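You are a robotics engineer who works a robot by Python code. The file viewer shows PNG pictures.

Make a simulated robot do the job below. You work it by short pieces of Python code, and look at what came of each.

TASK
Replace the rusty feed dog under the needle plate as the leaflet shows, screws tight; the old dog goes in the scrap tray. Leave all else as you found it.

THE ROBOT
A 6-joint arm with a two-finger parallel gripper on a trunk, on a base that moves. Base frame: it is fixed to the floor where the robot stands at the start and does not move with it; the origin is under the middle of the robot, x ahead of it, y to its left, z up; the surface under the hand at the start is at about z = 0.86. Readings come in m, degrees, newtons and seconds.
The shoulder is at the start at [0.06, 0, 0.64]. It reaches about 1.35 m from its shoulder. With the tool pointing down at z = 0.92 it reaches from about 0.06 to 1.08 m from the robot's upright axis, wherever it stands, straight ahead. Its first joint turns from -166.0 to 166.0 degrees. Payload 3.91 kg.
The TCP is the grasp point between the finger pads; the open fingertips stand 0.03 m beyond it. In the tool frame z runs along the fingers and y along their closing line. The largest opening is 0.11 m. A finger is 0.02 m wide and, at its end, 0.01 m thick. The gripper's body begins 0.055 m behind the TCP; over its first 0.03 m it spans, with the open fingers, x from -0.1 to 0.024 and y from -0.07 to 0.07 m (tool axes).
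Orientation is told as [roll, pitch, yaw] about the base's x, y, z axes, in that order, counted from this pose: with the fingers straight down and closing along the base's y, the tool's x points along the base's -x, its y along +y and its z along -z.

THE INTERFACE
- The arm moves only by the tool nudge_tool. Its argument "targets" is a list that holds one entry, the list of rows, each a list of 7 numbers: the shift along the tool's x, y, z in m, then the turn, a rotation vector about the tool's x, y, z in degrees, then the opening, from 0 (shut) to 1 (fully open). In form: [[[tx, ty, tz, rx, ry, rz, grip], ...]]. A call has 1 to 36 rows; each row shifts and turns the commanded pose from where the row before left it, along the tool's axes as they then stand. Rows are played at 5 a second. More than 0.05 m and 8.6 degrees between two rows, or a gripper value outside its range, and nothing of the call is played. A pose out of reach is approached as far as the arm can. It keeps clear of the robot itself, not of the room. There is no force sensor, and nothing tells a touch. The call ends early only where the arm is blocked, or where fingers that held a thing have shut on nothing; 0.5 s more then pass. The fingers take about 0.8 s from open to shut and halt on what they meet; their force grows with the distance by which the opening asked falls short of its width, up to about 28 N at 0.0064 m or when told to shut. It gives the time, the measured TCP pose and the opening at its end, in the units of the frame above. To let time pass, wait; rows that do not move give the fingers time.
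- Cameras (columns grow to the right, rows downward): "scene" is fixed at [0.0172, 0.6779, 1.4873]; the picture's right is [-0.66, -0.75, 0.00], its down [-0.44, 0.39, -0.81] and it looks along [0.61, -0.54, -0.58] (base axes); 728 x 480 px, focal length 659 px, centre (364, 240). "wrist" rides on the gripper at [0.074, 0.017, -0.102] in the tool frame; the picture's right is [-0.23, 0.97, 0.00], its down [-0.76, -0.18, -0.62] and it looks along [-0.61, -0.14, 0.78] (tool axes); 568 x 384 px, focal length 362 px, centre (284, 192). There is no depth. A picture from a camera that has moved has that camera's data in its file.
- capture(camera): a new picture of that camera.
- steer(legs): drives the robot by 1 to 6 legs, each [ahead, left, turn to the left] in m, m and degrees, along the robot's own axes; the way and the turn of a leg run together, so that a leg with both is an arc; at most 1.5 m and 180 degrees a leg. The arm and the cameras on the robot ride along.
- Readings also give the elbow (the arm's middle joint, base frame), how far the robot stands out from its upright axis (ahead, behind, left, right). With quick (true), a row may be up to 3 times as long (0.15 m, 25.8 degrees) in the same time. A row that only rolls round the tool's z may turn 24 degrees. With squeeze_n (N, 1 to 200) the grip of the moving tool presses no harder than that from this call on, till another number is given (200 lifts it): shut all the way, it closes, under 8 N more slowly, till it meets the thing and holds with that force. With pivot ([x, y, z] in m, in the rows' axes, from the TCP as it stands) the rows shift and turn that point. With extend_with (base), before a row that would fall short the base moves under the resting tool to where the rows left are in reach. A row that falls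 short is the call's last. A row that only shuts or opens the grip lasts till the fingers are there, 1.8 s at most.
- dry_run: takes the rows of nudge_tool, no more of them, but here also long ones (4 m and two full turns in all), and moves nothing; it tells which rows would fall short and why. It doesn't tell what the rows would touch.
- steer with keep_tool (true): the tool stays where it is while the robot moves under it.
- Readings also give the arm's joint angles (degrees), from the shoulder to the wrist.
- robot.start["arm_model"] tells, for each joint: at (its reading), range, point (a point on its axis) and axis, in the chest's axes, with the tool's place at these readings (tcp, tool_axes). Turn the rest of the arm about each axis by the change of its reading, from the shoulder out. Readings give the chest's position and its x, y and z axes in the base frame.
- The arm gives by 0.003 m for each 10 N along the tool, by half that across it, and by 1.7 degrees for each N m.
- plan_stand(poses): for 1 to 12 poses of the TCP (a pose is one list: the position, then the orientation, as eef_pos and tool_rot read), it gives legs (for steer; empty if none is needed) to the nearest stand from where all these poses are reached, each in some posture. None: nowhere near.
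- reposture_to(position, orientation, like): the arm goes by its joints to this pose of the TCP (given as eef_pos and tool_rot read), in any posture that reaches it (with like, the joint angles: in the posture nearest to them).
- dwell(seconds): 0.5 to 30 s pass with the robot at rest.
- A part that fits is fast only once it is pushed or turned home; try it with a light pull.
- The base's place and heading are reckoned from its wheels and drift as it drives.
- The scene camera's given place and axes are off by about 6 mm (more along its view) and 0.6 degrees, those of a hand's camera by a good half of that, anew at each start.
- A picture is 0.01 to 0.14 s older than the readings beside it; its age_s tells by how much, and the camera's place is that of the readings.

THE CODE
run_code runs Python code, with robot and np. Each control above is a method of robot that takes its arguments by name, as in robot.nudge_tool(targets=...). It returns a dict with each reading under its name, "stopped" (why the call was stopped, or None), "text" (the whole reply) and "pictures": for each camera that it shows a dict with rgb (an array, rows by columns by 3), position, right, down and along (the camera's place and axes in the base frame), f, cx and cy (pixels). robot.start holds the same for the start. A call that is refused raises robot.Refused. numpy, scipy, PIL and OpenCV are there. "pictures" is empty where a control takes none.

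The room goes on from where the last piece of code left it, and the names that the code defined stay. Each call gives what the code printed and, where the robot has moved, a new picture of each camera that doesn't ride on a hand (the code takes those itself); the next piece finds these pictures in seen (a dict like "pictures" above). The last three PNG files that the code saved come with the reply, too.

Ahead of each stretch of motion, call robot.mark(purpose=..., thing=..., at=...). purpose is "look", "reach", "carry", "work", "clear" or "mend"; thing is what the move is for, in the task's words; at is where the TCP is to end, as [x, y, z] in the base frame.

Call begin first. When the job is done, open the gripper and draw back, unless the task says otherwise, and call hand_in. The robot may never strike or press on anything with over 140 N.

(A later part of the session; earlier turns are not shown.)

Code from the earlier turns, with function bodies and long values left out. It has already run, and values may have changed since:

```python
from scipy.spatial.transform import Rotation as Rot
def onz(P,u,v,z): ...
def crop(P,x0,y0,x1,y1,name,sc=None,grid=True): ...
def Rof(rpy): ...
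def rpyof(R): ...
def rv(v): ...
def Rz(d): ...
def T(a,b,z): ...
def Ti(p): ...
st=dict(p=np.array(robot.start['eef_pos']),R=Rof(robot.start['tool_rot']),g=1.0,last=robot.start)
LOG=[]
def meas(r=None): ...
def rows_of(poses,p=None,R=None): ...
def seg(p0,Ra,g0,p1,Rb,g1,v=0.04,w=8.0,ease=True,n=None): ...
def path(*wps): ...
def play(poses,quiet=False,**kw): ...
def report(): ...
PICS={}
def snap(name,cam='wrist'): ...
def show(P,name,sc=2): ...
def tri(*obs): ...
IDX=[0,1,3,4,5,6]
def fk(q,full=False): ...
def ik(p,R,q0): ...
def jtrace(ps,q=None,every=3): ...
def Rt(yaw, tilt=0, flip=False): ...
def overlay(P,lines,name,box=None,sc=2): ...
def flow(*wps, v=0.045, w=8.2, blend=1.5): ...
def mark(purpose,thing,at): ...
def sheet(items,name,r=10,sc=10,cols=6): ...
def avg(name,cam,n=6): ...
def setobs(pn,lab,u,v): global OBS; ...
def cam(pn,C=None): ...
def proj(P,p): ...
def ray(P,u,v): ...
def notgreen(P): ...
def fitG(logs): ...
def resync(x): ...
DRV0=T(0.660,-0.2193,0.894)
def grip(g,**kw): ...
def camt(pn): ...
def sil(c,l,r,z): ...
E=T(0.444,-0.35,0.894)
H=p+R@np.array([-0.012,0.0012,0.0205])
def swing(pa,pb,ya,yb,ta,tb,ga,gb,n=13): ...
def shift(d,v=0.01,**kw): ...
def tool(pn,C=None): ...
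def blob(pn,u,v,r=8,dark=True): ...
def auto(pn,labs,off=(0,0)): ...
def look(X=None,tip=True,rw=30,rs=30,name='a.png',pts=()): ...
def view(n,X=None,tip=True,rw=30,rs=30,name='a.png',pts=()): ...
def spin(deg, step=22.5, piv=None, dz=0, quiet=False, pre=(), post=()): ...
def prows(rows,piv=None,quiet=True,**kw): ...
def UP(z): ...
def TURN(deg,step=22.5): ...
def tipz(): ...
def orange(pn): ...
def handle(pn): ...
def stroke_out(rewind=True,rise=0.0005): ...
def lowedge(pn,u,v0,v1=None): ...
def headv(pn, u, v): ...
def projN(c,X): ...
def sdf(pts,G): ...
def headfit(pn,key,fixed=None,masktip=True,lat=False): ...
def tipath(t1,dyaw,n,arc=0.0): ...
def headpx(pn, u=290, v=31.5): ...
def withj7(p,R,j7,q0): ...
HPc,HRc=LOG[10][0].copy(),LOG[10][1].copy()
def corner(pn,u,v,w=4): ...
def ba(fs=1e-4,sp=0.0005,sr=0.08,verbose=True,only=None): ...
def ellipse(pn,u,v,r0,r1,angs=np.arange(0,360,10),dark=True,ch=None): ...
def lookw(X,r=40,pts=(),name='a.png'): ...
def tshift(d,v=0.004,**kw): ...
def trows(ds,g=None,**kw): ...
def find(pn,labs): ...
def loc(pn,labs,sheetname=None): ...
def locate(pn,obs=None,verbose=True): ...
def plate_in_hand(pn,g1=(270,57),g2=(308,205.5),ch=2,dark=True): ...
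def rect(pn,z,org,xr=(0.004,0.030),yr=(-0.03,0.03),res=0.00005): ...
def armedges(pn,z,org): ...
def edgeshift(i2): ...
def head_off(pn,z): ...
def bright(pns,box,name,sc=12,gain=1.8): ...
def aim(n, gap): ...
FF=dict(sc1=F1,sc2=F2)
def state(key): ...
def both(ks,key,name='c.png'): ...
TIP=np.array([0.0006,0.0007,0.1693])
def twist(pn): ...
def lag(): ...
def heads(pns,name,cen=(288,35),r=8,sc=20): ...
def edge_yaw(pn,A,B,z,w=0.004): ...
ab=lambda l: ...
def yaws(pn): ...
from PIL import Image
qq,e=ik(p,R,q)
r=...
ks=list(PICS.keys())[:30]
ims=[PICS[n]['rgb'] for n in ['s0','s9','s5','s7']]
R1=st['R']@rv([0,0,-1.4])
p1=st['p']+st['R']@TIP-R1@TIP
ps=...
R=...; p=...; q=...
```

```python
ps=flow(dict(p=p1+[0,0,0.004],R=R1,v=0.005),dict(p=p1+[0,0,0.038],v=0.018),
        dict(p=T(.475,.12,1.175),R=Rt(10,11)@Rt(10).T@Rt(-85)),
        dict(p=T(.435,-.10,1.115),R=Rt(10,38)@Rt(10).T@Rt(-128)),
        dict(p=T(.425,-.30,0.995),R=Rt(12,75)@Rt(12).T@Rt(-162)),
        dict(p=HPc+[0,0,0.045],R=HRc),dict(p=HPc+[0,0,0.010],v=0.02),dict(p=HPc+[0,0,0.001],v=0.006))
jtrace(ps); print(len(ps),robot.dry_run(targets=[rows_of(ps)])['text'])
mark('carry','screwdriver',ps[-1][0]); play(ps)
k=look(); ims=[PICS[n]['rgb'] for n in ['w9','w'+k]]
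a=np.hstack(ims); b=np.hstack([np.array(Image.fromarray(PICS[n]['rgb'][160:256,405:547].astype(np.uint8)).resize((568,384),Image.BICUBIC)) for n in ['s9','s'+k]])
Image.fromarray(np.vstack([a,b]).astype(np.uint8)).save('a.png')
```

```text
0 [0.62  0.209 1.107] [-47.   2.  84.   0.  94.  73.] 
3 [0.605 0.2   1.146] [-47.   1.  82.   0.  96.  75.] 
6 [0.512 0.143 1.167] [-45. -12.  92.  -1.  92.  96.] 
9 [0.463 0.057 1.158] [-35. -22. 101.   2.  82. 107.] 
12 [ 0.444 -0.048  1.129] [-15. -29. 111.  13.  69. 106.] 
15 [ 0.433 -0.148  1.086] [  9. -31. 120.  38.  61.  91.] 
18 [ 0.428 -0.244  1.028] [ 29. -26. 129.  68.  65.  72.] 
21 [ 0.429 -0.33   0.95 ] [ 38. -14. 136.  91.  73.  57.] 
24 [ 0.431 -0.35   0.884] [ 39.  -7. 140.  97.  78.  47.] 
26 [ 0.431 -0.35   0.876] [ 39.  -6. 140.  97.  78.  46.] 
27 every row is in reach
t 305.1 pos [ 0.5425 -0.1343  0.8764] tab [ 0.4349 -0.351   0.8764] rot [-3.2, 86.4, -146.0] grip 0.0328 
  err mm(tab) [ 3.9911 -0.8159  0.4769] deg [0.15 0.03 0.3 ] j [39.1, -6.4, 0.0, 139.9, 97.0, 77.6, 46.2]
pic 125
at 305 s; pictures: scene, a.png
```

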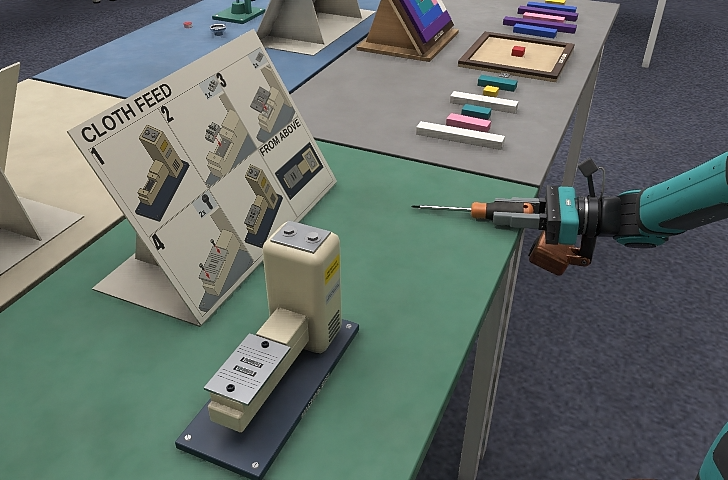

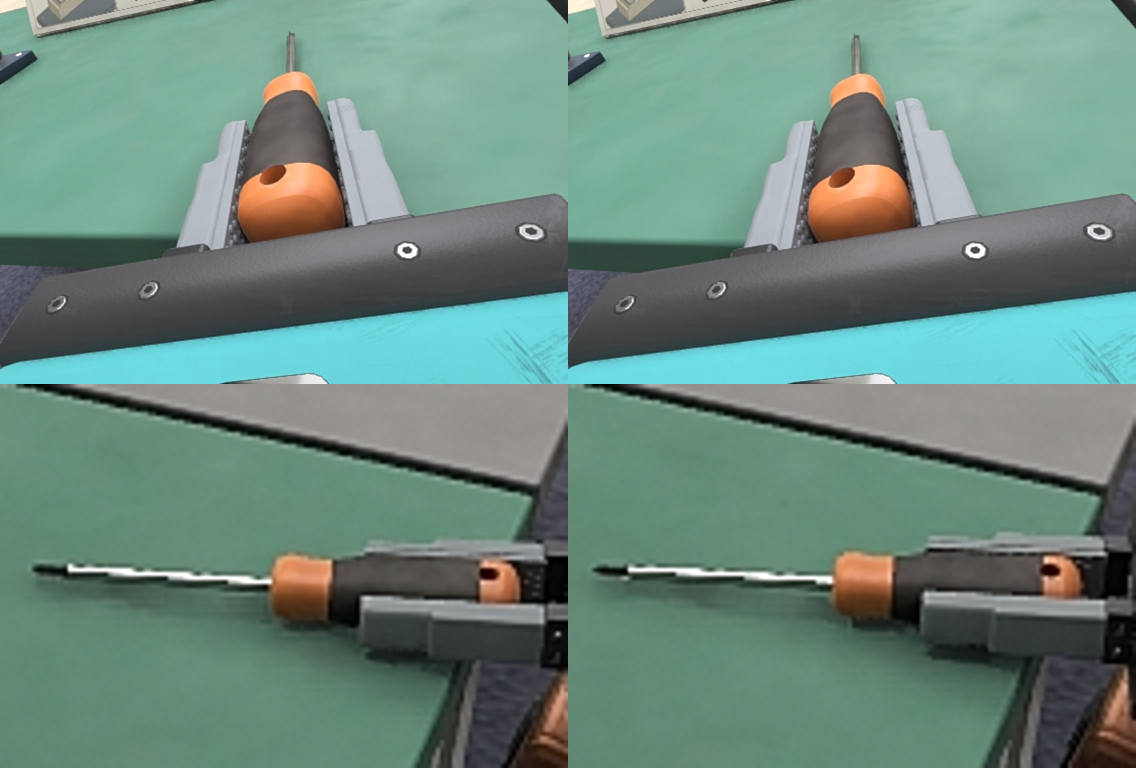

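```python
E2=T(0.4462,-0.3480,0.8945)
mark('reach','screwdriver',E2)
pa=st['p']+[0,0,-0.0007]
ps=[(pa,st['R'],st['g']),(pa,st['R'],0.47)]+swing(pa.copy(),E2,12,12,86.3,0,0.47,0.47)
print(np.degrees(Rot.from_matrix(st['R'].T@Rt(12,86.3,True)).as_rotvec()))
jtrace(ps); print(robot.dry_run(targets=[rows_of(ps)])['text'])
play(ps)
k=look(); a=np.hstack([PICS[n]['rgb'] for n in ['w7','w'+k]]); b=np.hstack([np.array(Image.fromarray(PICS[n]['rgb'][160:256,405:547].astype(np.uint8)).resize((568,384),Image.BICUBIC)) for n in ['s7','s'+k]])
Image.fromarray(np.vstack([a,b]).astype(np.uint8)).save('a.png')
```

```text
[ 0.1006 -0.0432 -0.0671]
0 [ 0.431 -0.35   0.875] [ 39.  -6. 140.  97.  78.  46.] 
3 [ 0.433 -0.35   0.883] [ 38.  -9. 137.  87.  70.  55.] 
6 [ 0.437 -0.349  0.895] [ 34. -13. 130.  62.  59.  76.] 
9 [ 0.44  -0.349  0.9  ] [ 26. -12. 124.  34.  58. 101.] 
12 [ 0.444 -0.348  0.898] [ 18.  -9. 118.  10.  65. 121.] 
14 [ 0.446 -0.348  0.894] [ 15.  -7. 116.   0.  71. 128.] 
every row is in reach
t 308.8 pos [ 0.5561 -0.1257  0.8934] tab [ 0.4509 -0.3489  0.8934] rot [0.3, 0.2, -142.8] grip 0.0523 
  err mm(tab) [ 4.6746 -0.9409 -1.1   ] deg [-0.12 -0.34  0.2 ] j [14.2, -6.8, 0.0, 115.7, -0.1, 70.7, 128.7]
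pic 126
at 309 s; pictures: scene, a.png
```

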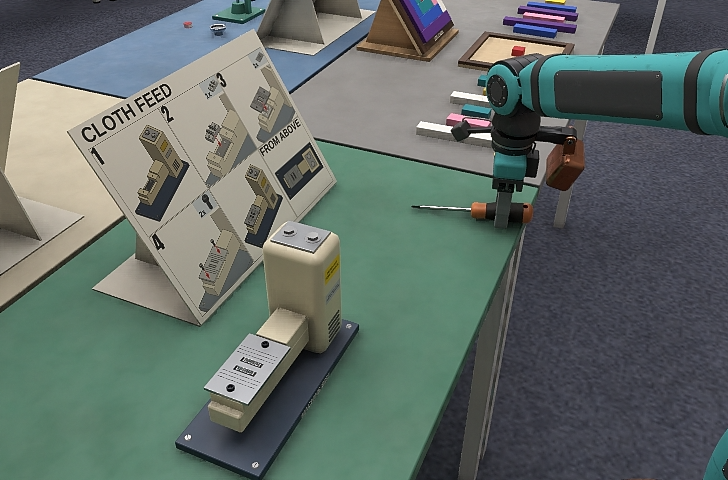

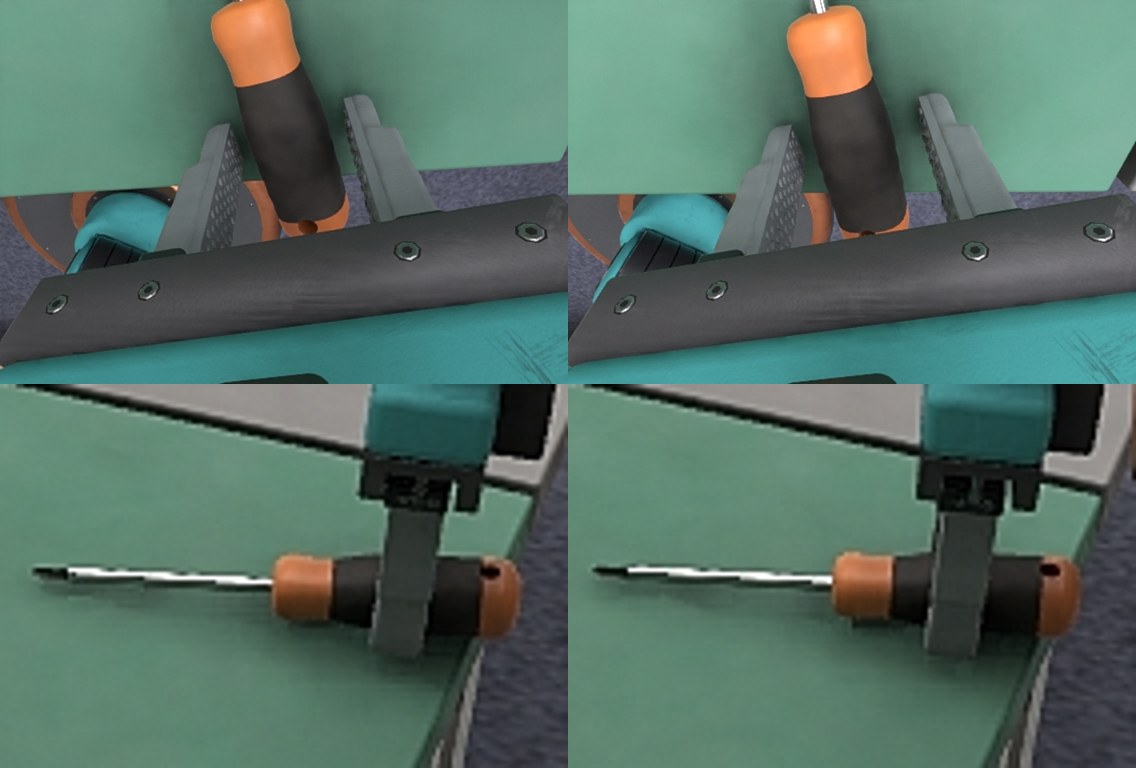

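```python
st['p']=st['p']+T(0.0043,-0.0009,0)-T(0,0,0)
grip(0.0)
k=look(); a=np.hstack([PICS[n]['rgb'] for n in ['w5','w'+k]]); Image.fromarray(a.astype(np.uint8)).save('a.png')
D=T(0.6568,-0.2192,0.8950)
ps=flow(dict(p=st['p']+[0,0,0.022],v=0.015),dict(p=T(.56,-.275,.935),R=Rt(-80)),dict(p=D+[0,0,0.025],R=Rt(8.5)),dict(p=D,v=0.011))
q=np.array(st['last']['joint angles'])
for i,(p,R,g) in enumerate(ps):
    q,e=ik(p,R,q); print(i,Ti(p).round(3),'tip',Ti(p+R@[0.155,0,0.03]).round(3),'cu',Ti(p+R@[-0.14,0,-0.09]).round(3),q[IDX].round(0),'%.0e'%e)
print(robot.dry_run(targets=[rows_of(ps)])['text'])
```

```text
t 309.7 pos [ 0.5572 -0.1243  0.8931] tab [ 0.4525 -0.3481  0.8931] rot [0.1, 0.0, -142.8] grip 0.0331 
  err mm(tab) [ 1.9632  0.763  -1.4   ] deg [-0.08 -0.06  0.2 ] j [14.1, -6.7, 0.0, 115.7, -0.1, 70.8, 128.7]
pic 127
0 [ 0.45  -0.349  0.899] tip [ 0.602 -0.317  0.869] cu [ 0.314 -0.378  0.989] [ 14.  -7. 115.   0.  72. 129.] 8e-16
1 [ 0.451 -0.348  0.912] tip [ 0.603 -0.314  0.882] cu [ 0.315 -0.379  1.002] [ 14.  -7. 114.   0.  73. 128.] 1e-15
2 [ 0.458 -0.344  0.918] tip [ 0.605 -0.296  0.888] cu [ 0.325 -0.387  1.008] [ 13.  -7. 113.   0.  73. 124.] 1e-15
3 [ 0.468 -0.337  0.919] tip [ 0.607 -0.269  0.889] cu [ 0.342 -0.399  1.009] [ 12.  -6. 113.   0.  74. 117.] 8e-16
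4 [ 0.478 -0.33   0.921] tip [ 0.606 -0.243  0.891] cu [ 0.363 -0.409  1.011] [ 11.  -6. 112.   0.  74. 110.] 2e-15
5 [ 0.488 -0.323  0.923] tip [ 0.603 -0.219  0.893] cu [ 0.385 -0.418  1.013] [ 10.  -6. 112.   0.  74. 103.] 2e-15
6 [ 0.498 -0.317  0.925] tip [ 0.597 -0.197  0.895] cu [ 0.41  -0.425  1.015] [  8.  -5. 111.   0.  74.  96.] 1e-15
7 [ 0.509 -0.31   0.926] tip [ 0.589 -0.177  0.896] cu [ 0.436 -0.429  1.016] [  7.  -5. 110.   0.  74.  89.] 5e-16
8 [ 0.519 -0.303  0.928] tip [ 0.58  -0.16   0.898] cu [ 0.464 -0.432  1.018] [  6.  -4. 110.   0.  75.  82.] 6e-16
9 [ 0.529 -0.296  0.93 ] tip [ 0.569 -0.146  0.9  ] cu [ 0.493 -0.431  1.02 ] [  5.  -4. 109.   0.  75.  75.] 6e-16
10 [ 0.539 -0.289  0.931] tip [ 0.558 -0.135  0.901] cu [ 0.522 -0.428  1.021] [  4.  -3. 108.   0.  75.  68.] 2e-15
11 [ 0.549 -0.282  0.933] tip [ 0.546 -0.127  0.903] cu [ 0.552 -0.422  1.023] [  3.  -3. 108.   0.  75.  61.] 7e-16
12 [ 0.559 -0.276  0.934] tip [ 0.534 -0.123  0.904] cu [ 0.582 -0.414  1.024] [  2.  -2. 107.   0.  75.  54.] 8e-16
13 [ 0.568 -0.27   0.934] tip [ 0.522 -0.122  0.904] cu [ 0.61  -0.404  1.024] [  1.  -2. 106.   0.  75.  47.] 1e-15
14 [ 0.577 -0.265  0.932] tip [ 0.51  -0.125  0.902] cu [ 0.638 -0.391  1.022] [ -0.  -1. 106.   0.  75.  40.] 1e-15
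15 [ 0.586 -0.26   0.931] tip [ 0.5   -0.131  0.901] cu [ 0.664 -0.376  1.021] [ -1.  -1. 106.   0.  75.  32.] 6e-16
16 [ 0.595 -0.255  0.93 ] tip [ 0.491 -0.14   0.9  ] cu [ 0.689 -0.359  1.02 ] [ -2.   0. 105.   0.  75.  25.] 1e-15
17 [ 0.604 -0.25   0.928] tip [ 0.485 -0.15   0.898] cu [ 0.711 -0.339  1.018] [ -3.   1. 104.   0.  75.  18.] 2e-15
18 [ 0.613 -0.245  0.927] tip [ 0.481 -0.163  0.897] cu [ 0.732 -0.318  1.017] [ -3.   1. 104.   0.  75.  10.] 6e-16
19 [ 0.622 -0.239  0.925] tip [ 0.48  -0.177  0.895] cu [ 0.75  -0.295  1.015] [ -4.   2. 103.   0.  75.   3.] 6e-16
20 [ 0.631 -0.234  0.924] tip [ 0.481 -0.193  0.894] cu [ 0.766 -0.271  1.014] [ -5.   3. 103.   0.  75.  -5.] 6e-16
21 [ 0.64  -0.229  0.923] tip [ 0.486 -0.21   0.893] cu [ 0.778 -0.247  1.013] [ -6.   3. 102.   0.  75. -12.] 2e-15
22 [ 0.648 -0.224  0.921] tip [ 0.494 -0.226  0.891] cu [ 0.788 -0.222  1.011] [ -6.   4. 102.   0.  74. -20.] 6e-16
23 [ 0.655 -0.22   0.918] tip [ 0.502 -0.239  0.888] cu [ 0.794 -0.203  1.008] [ -7.   5. 101.   0.  74. -25.] 1e-16
24 [ 0.657 -0.219  0.908] tip [ 0.504 -0.242  0.878] cu [ 0.795 -0.199  0.998] [ -7.   5. 102.   0.  73. -26.] 6e-16
25 [ 0.657 -0.219  0.899] tip [ 0.504 -0.242  0.869] cu [ 0.795 -0.199  0.989] [ -7.   5. 103.   0.  72. -26.] 1e-15
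26 [ 0.657 -0.219  0.895] tip [ 0.504 -0.242  0.865] cu [ 0.795 -0.199  0.985] [ -7.   5. 103.   0.  72. -26.] 2e-15
every row is in reach
at 310 s; pictures: scene, a.png
```

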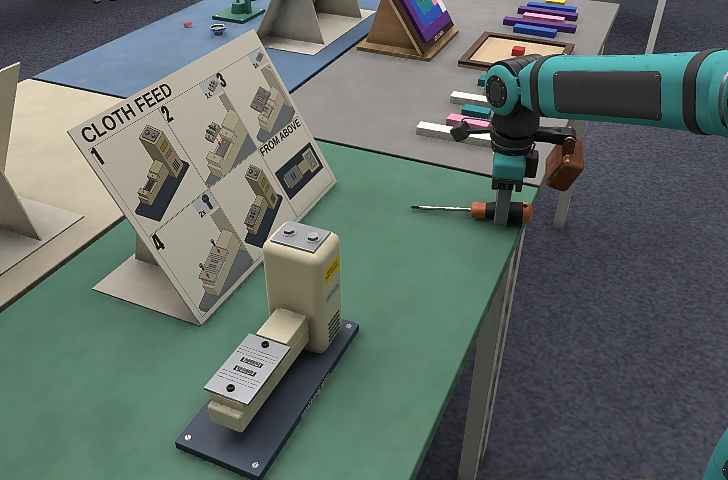

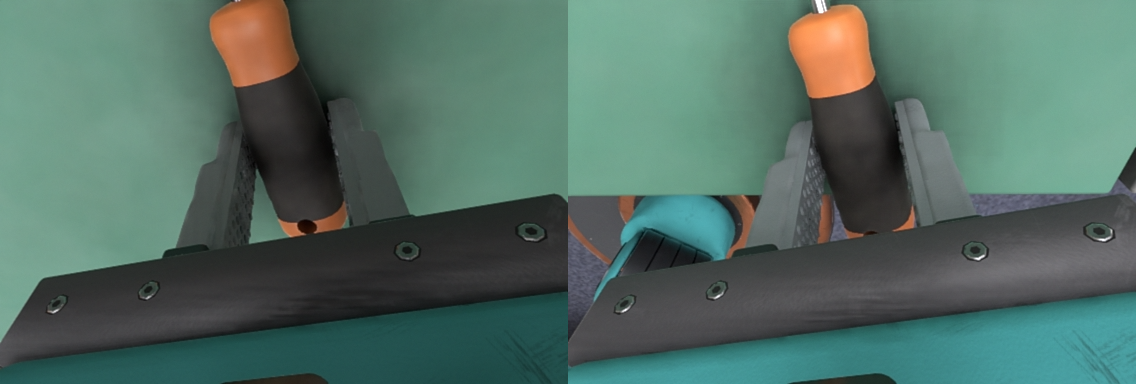

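```python
mark('carry','screwdriver',D); play(ps)
k=look(); a=np.hstack([PICS[n]['rgb'] for n in ['w5','w'+k]]); b=np.hstack([np.array(Image.fromarray(PICS[n]['rgb'][170:266,320:462].astype(np.uint8)).resize((568,384),Image.BICUBIC)) for n in ['s0','s'+k]])
Image.fromarray(np.vstack([a,b]).astype(np.uint8)).save('a.png')
```

```text
t 315.6 pos [0.6863 0.0813 0.895 ] tab [ 0.6564 -0.2164  0.895 ] rot [0.3, -0.3, 33.5] grip 0.0331 
  err mm(tab) [-0.4421  2.8399  0.    ] deg [ 0.42 -0.08  0.  ] j [-7.2, 4.5, 0.0, 103.4, 0.4, 71.8, -26.4]
pic 128
at 316 s; pictures: scene, a.png
```

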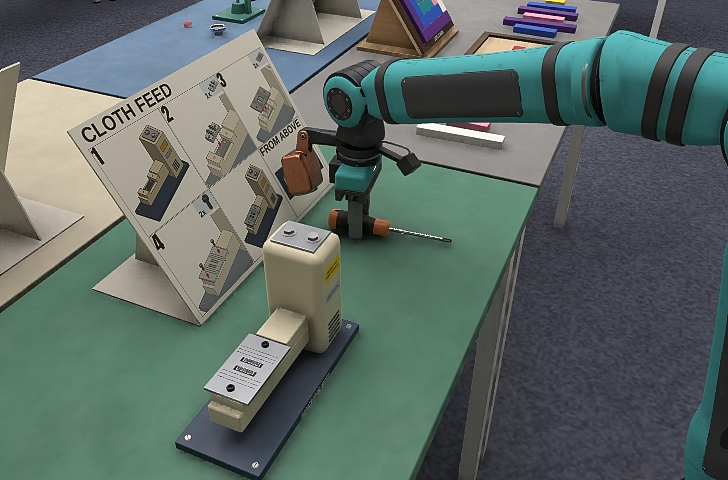

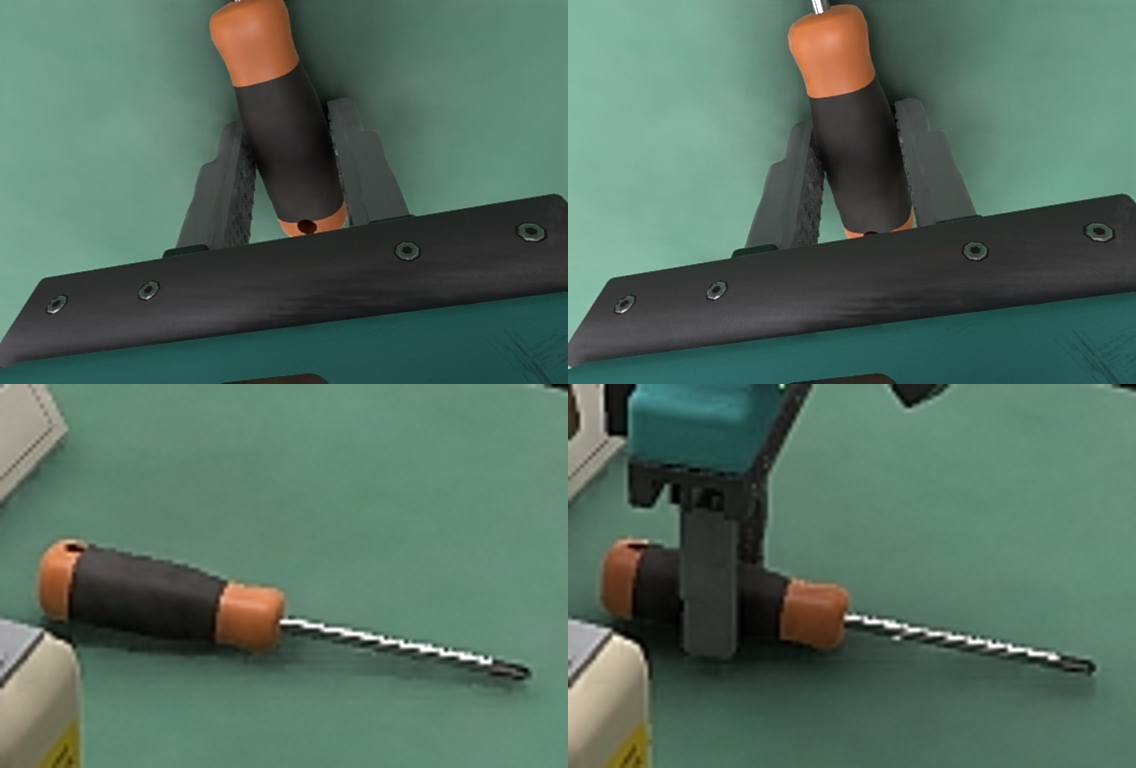

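```python
pd=st['p']+[0,0,-0.0014]; END=T(0.60,-0.21,1.07)
mark('clear','screwdriver',END)
pre=[(pd,st['R'],0.0),(pd,st['R'],0.5)]
sv=(st['p'].copy(),st['g']); st['p']=pd; st['g']=0.5
ps=flow(dict(p=pd+[0,0,0.045],g=0.7,v=0.025),dict(p=END,g=1.0))
st['p'],st['g']=sv
play(pre+ps)
k=look()
def cr(n,x0,y0,w,h): return np.array(Image.fromarray(PICS[n]['rgb'][y0:y0+h,x0:x0+w].astype(np.uint8)).resize((710,480),Image.BICUBIC))
a=np.hstack([cr(n,320,170,142,96) for n in ['s0','s'+k]]); b=np.hstack([cr(n,180,322,142,96) for n in ['s0','s'+k]])
Image.fromarray(np.vstack([a,b]).astype(np.uint8)).save('a.png')
d=np.abs(PICS['s0']['rgb'].astype(float)-PICS['s'+k]['rgb']).max(2); Image.fromarray(np.clip(d*4,0,255).astype(np.uint8)).save('b.png')
for key in ['sc1','sc2']: print(key,headfit('s'+k,key,FF[key],lat=True)[0],'at start',headfit('s0',key,FF[key],lat=True)[0])
```

```text
t 318.8 pos [0.6317 0.061  1.0692] tab [ 0.5983 -0.2117  1.0692] rot [0.0, -0.3, 34.0] grip 0.1098 
  err mm(tab) [-1.7057 -1.6832 -0.8   ] deg [ 0.17 -0.25  0.5 ] j [-6.1, -2.2, 0.0, 92.6, 0.1, 89.2, -27.9]
pic 129
sc1 [-0.01 -0.02] at start [-0.07 -0.04]
sc2 [0.01 0.01] at start [0.03 0.03]
at 319 s; pictures: scene, a.png, b.png
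```

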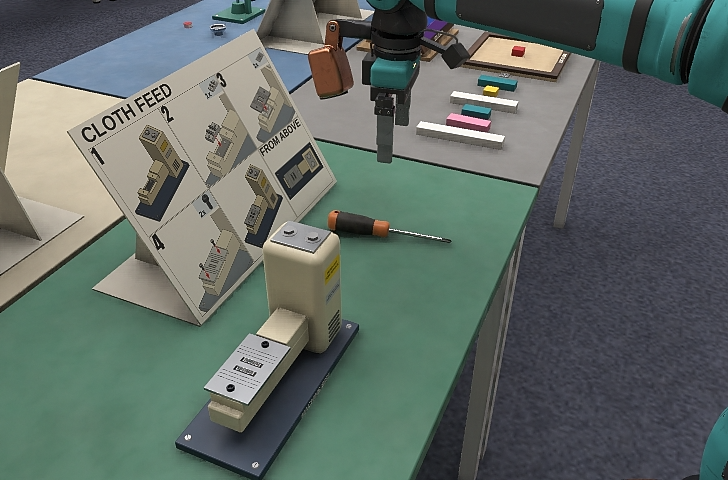

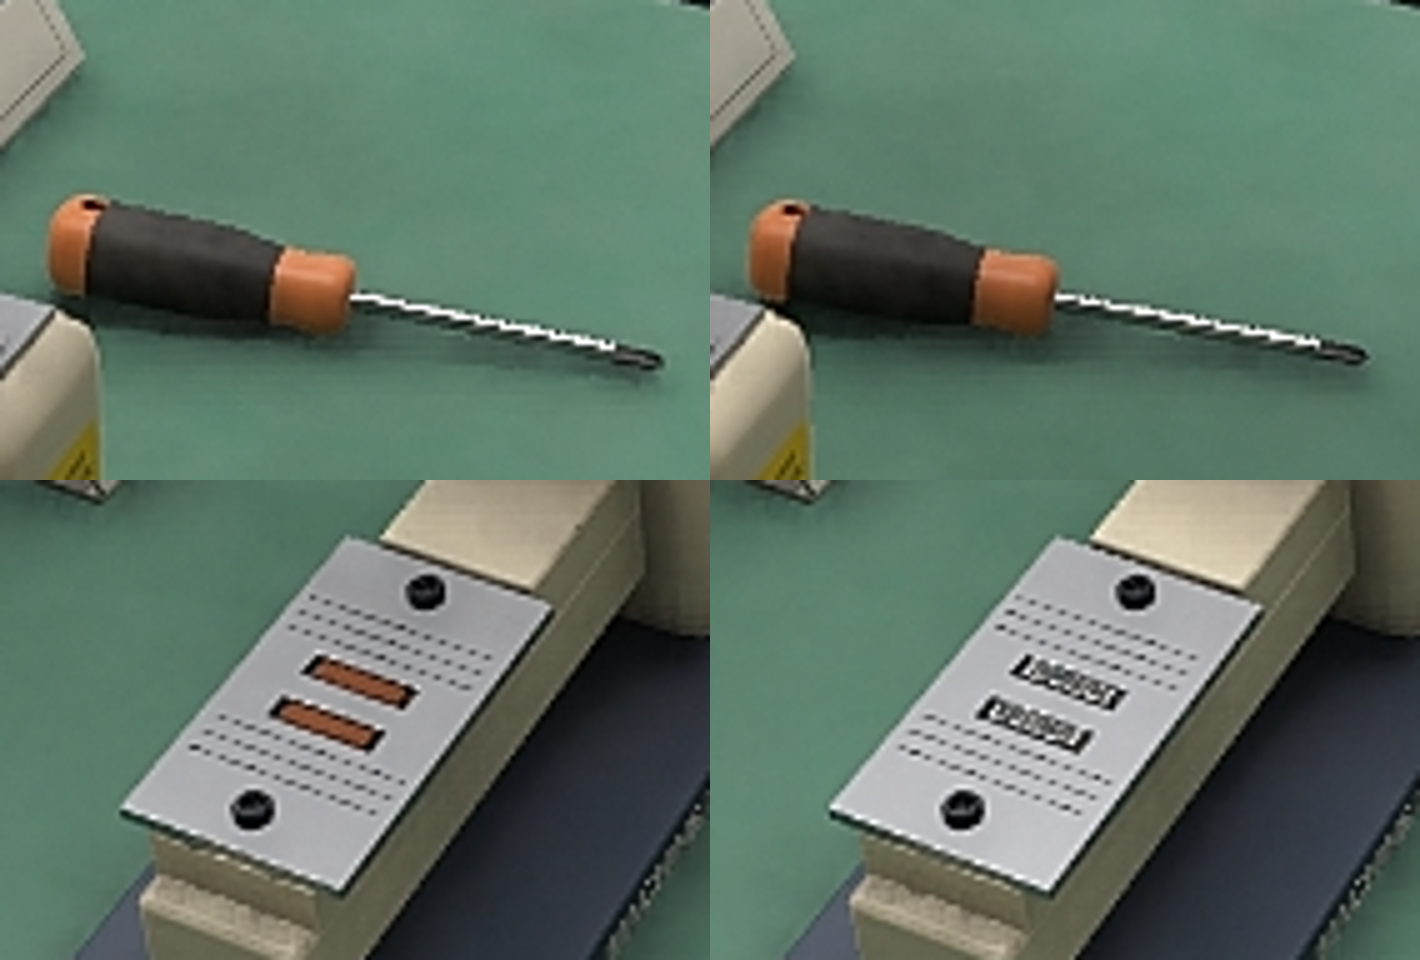

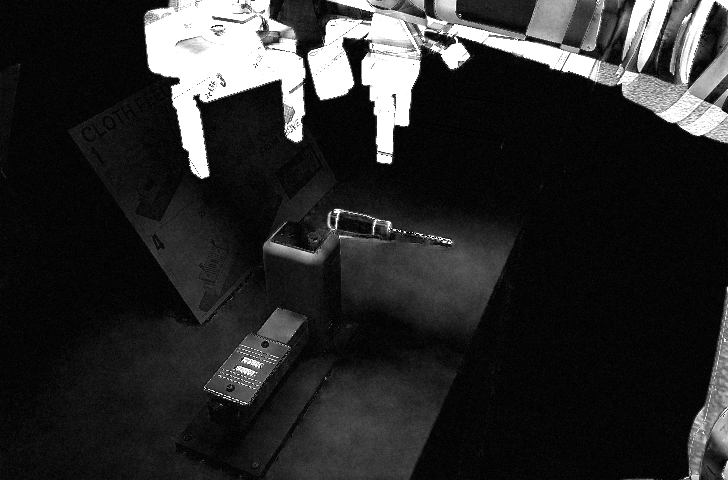

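Request:
hand_in()

```text
Handed in.
```

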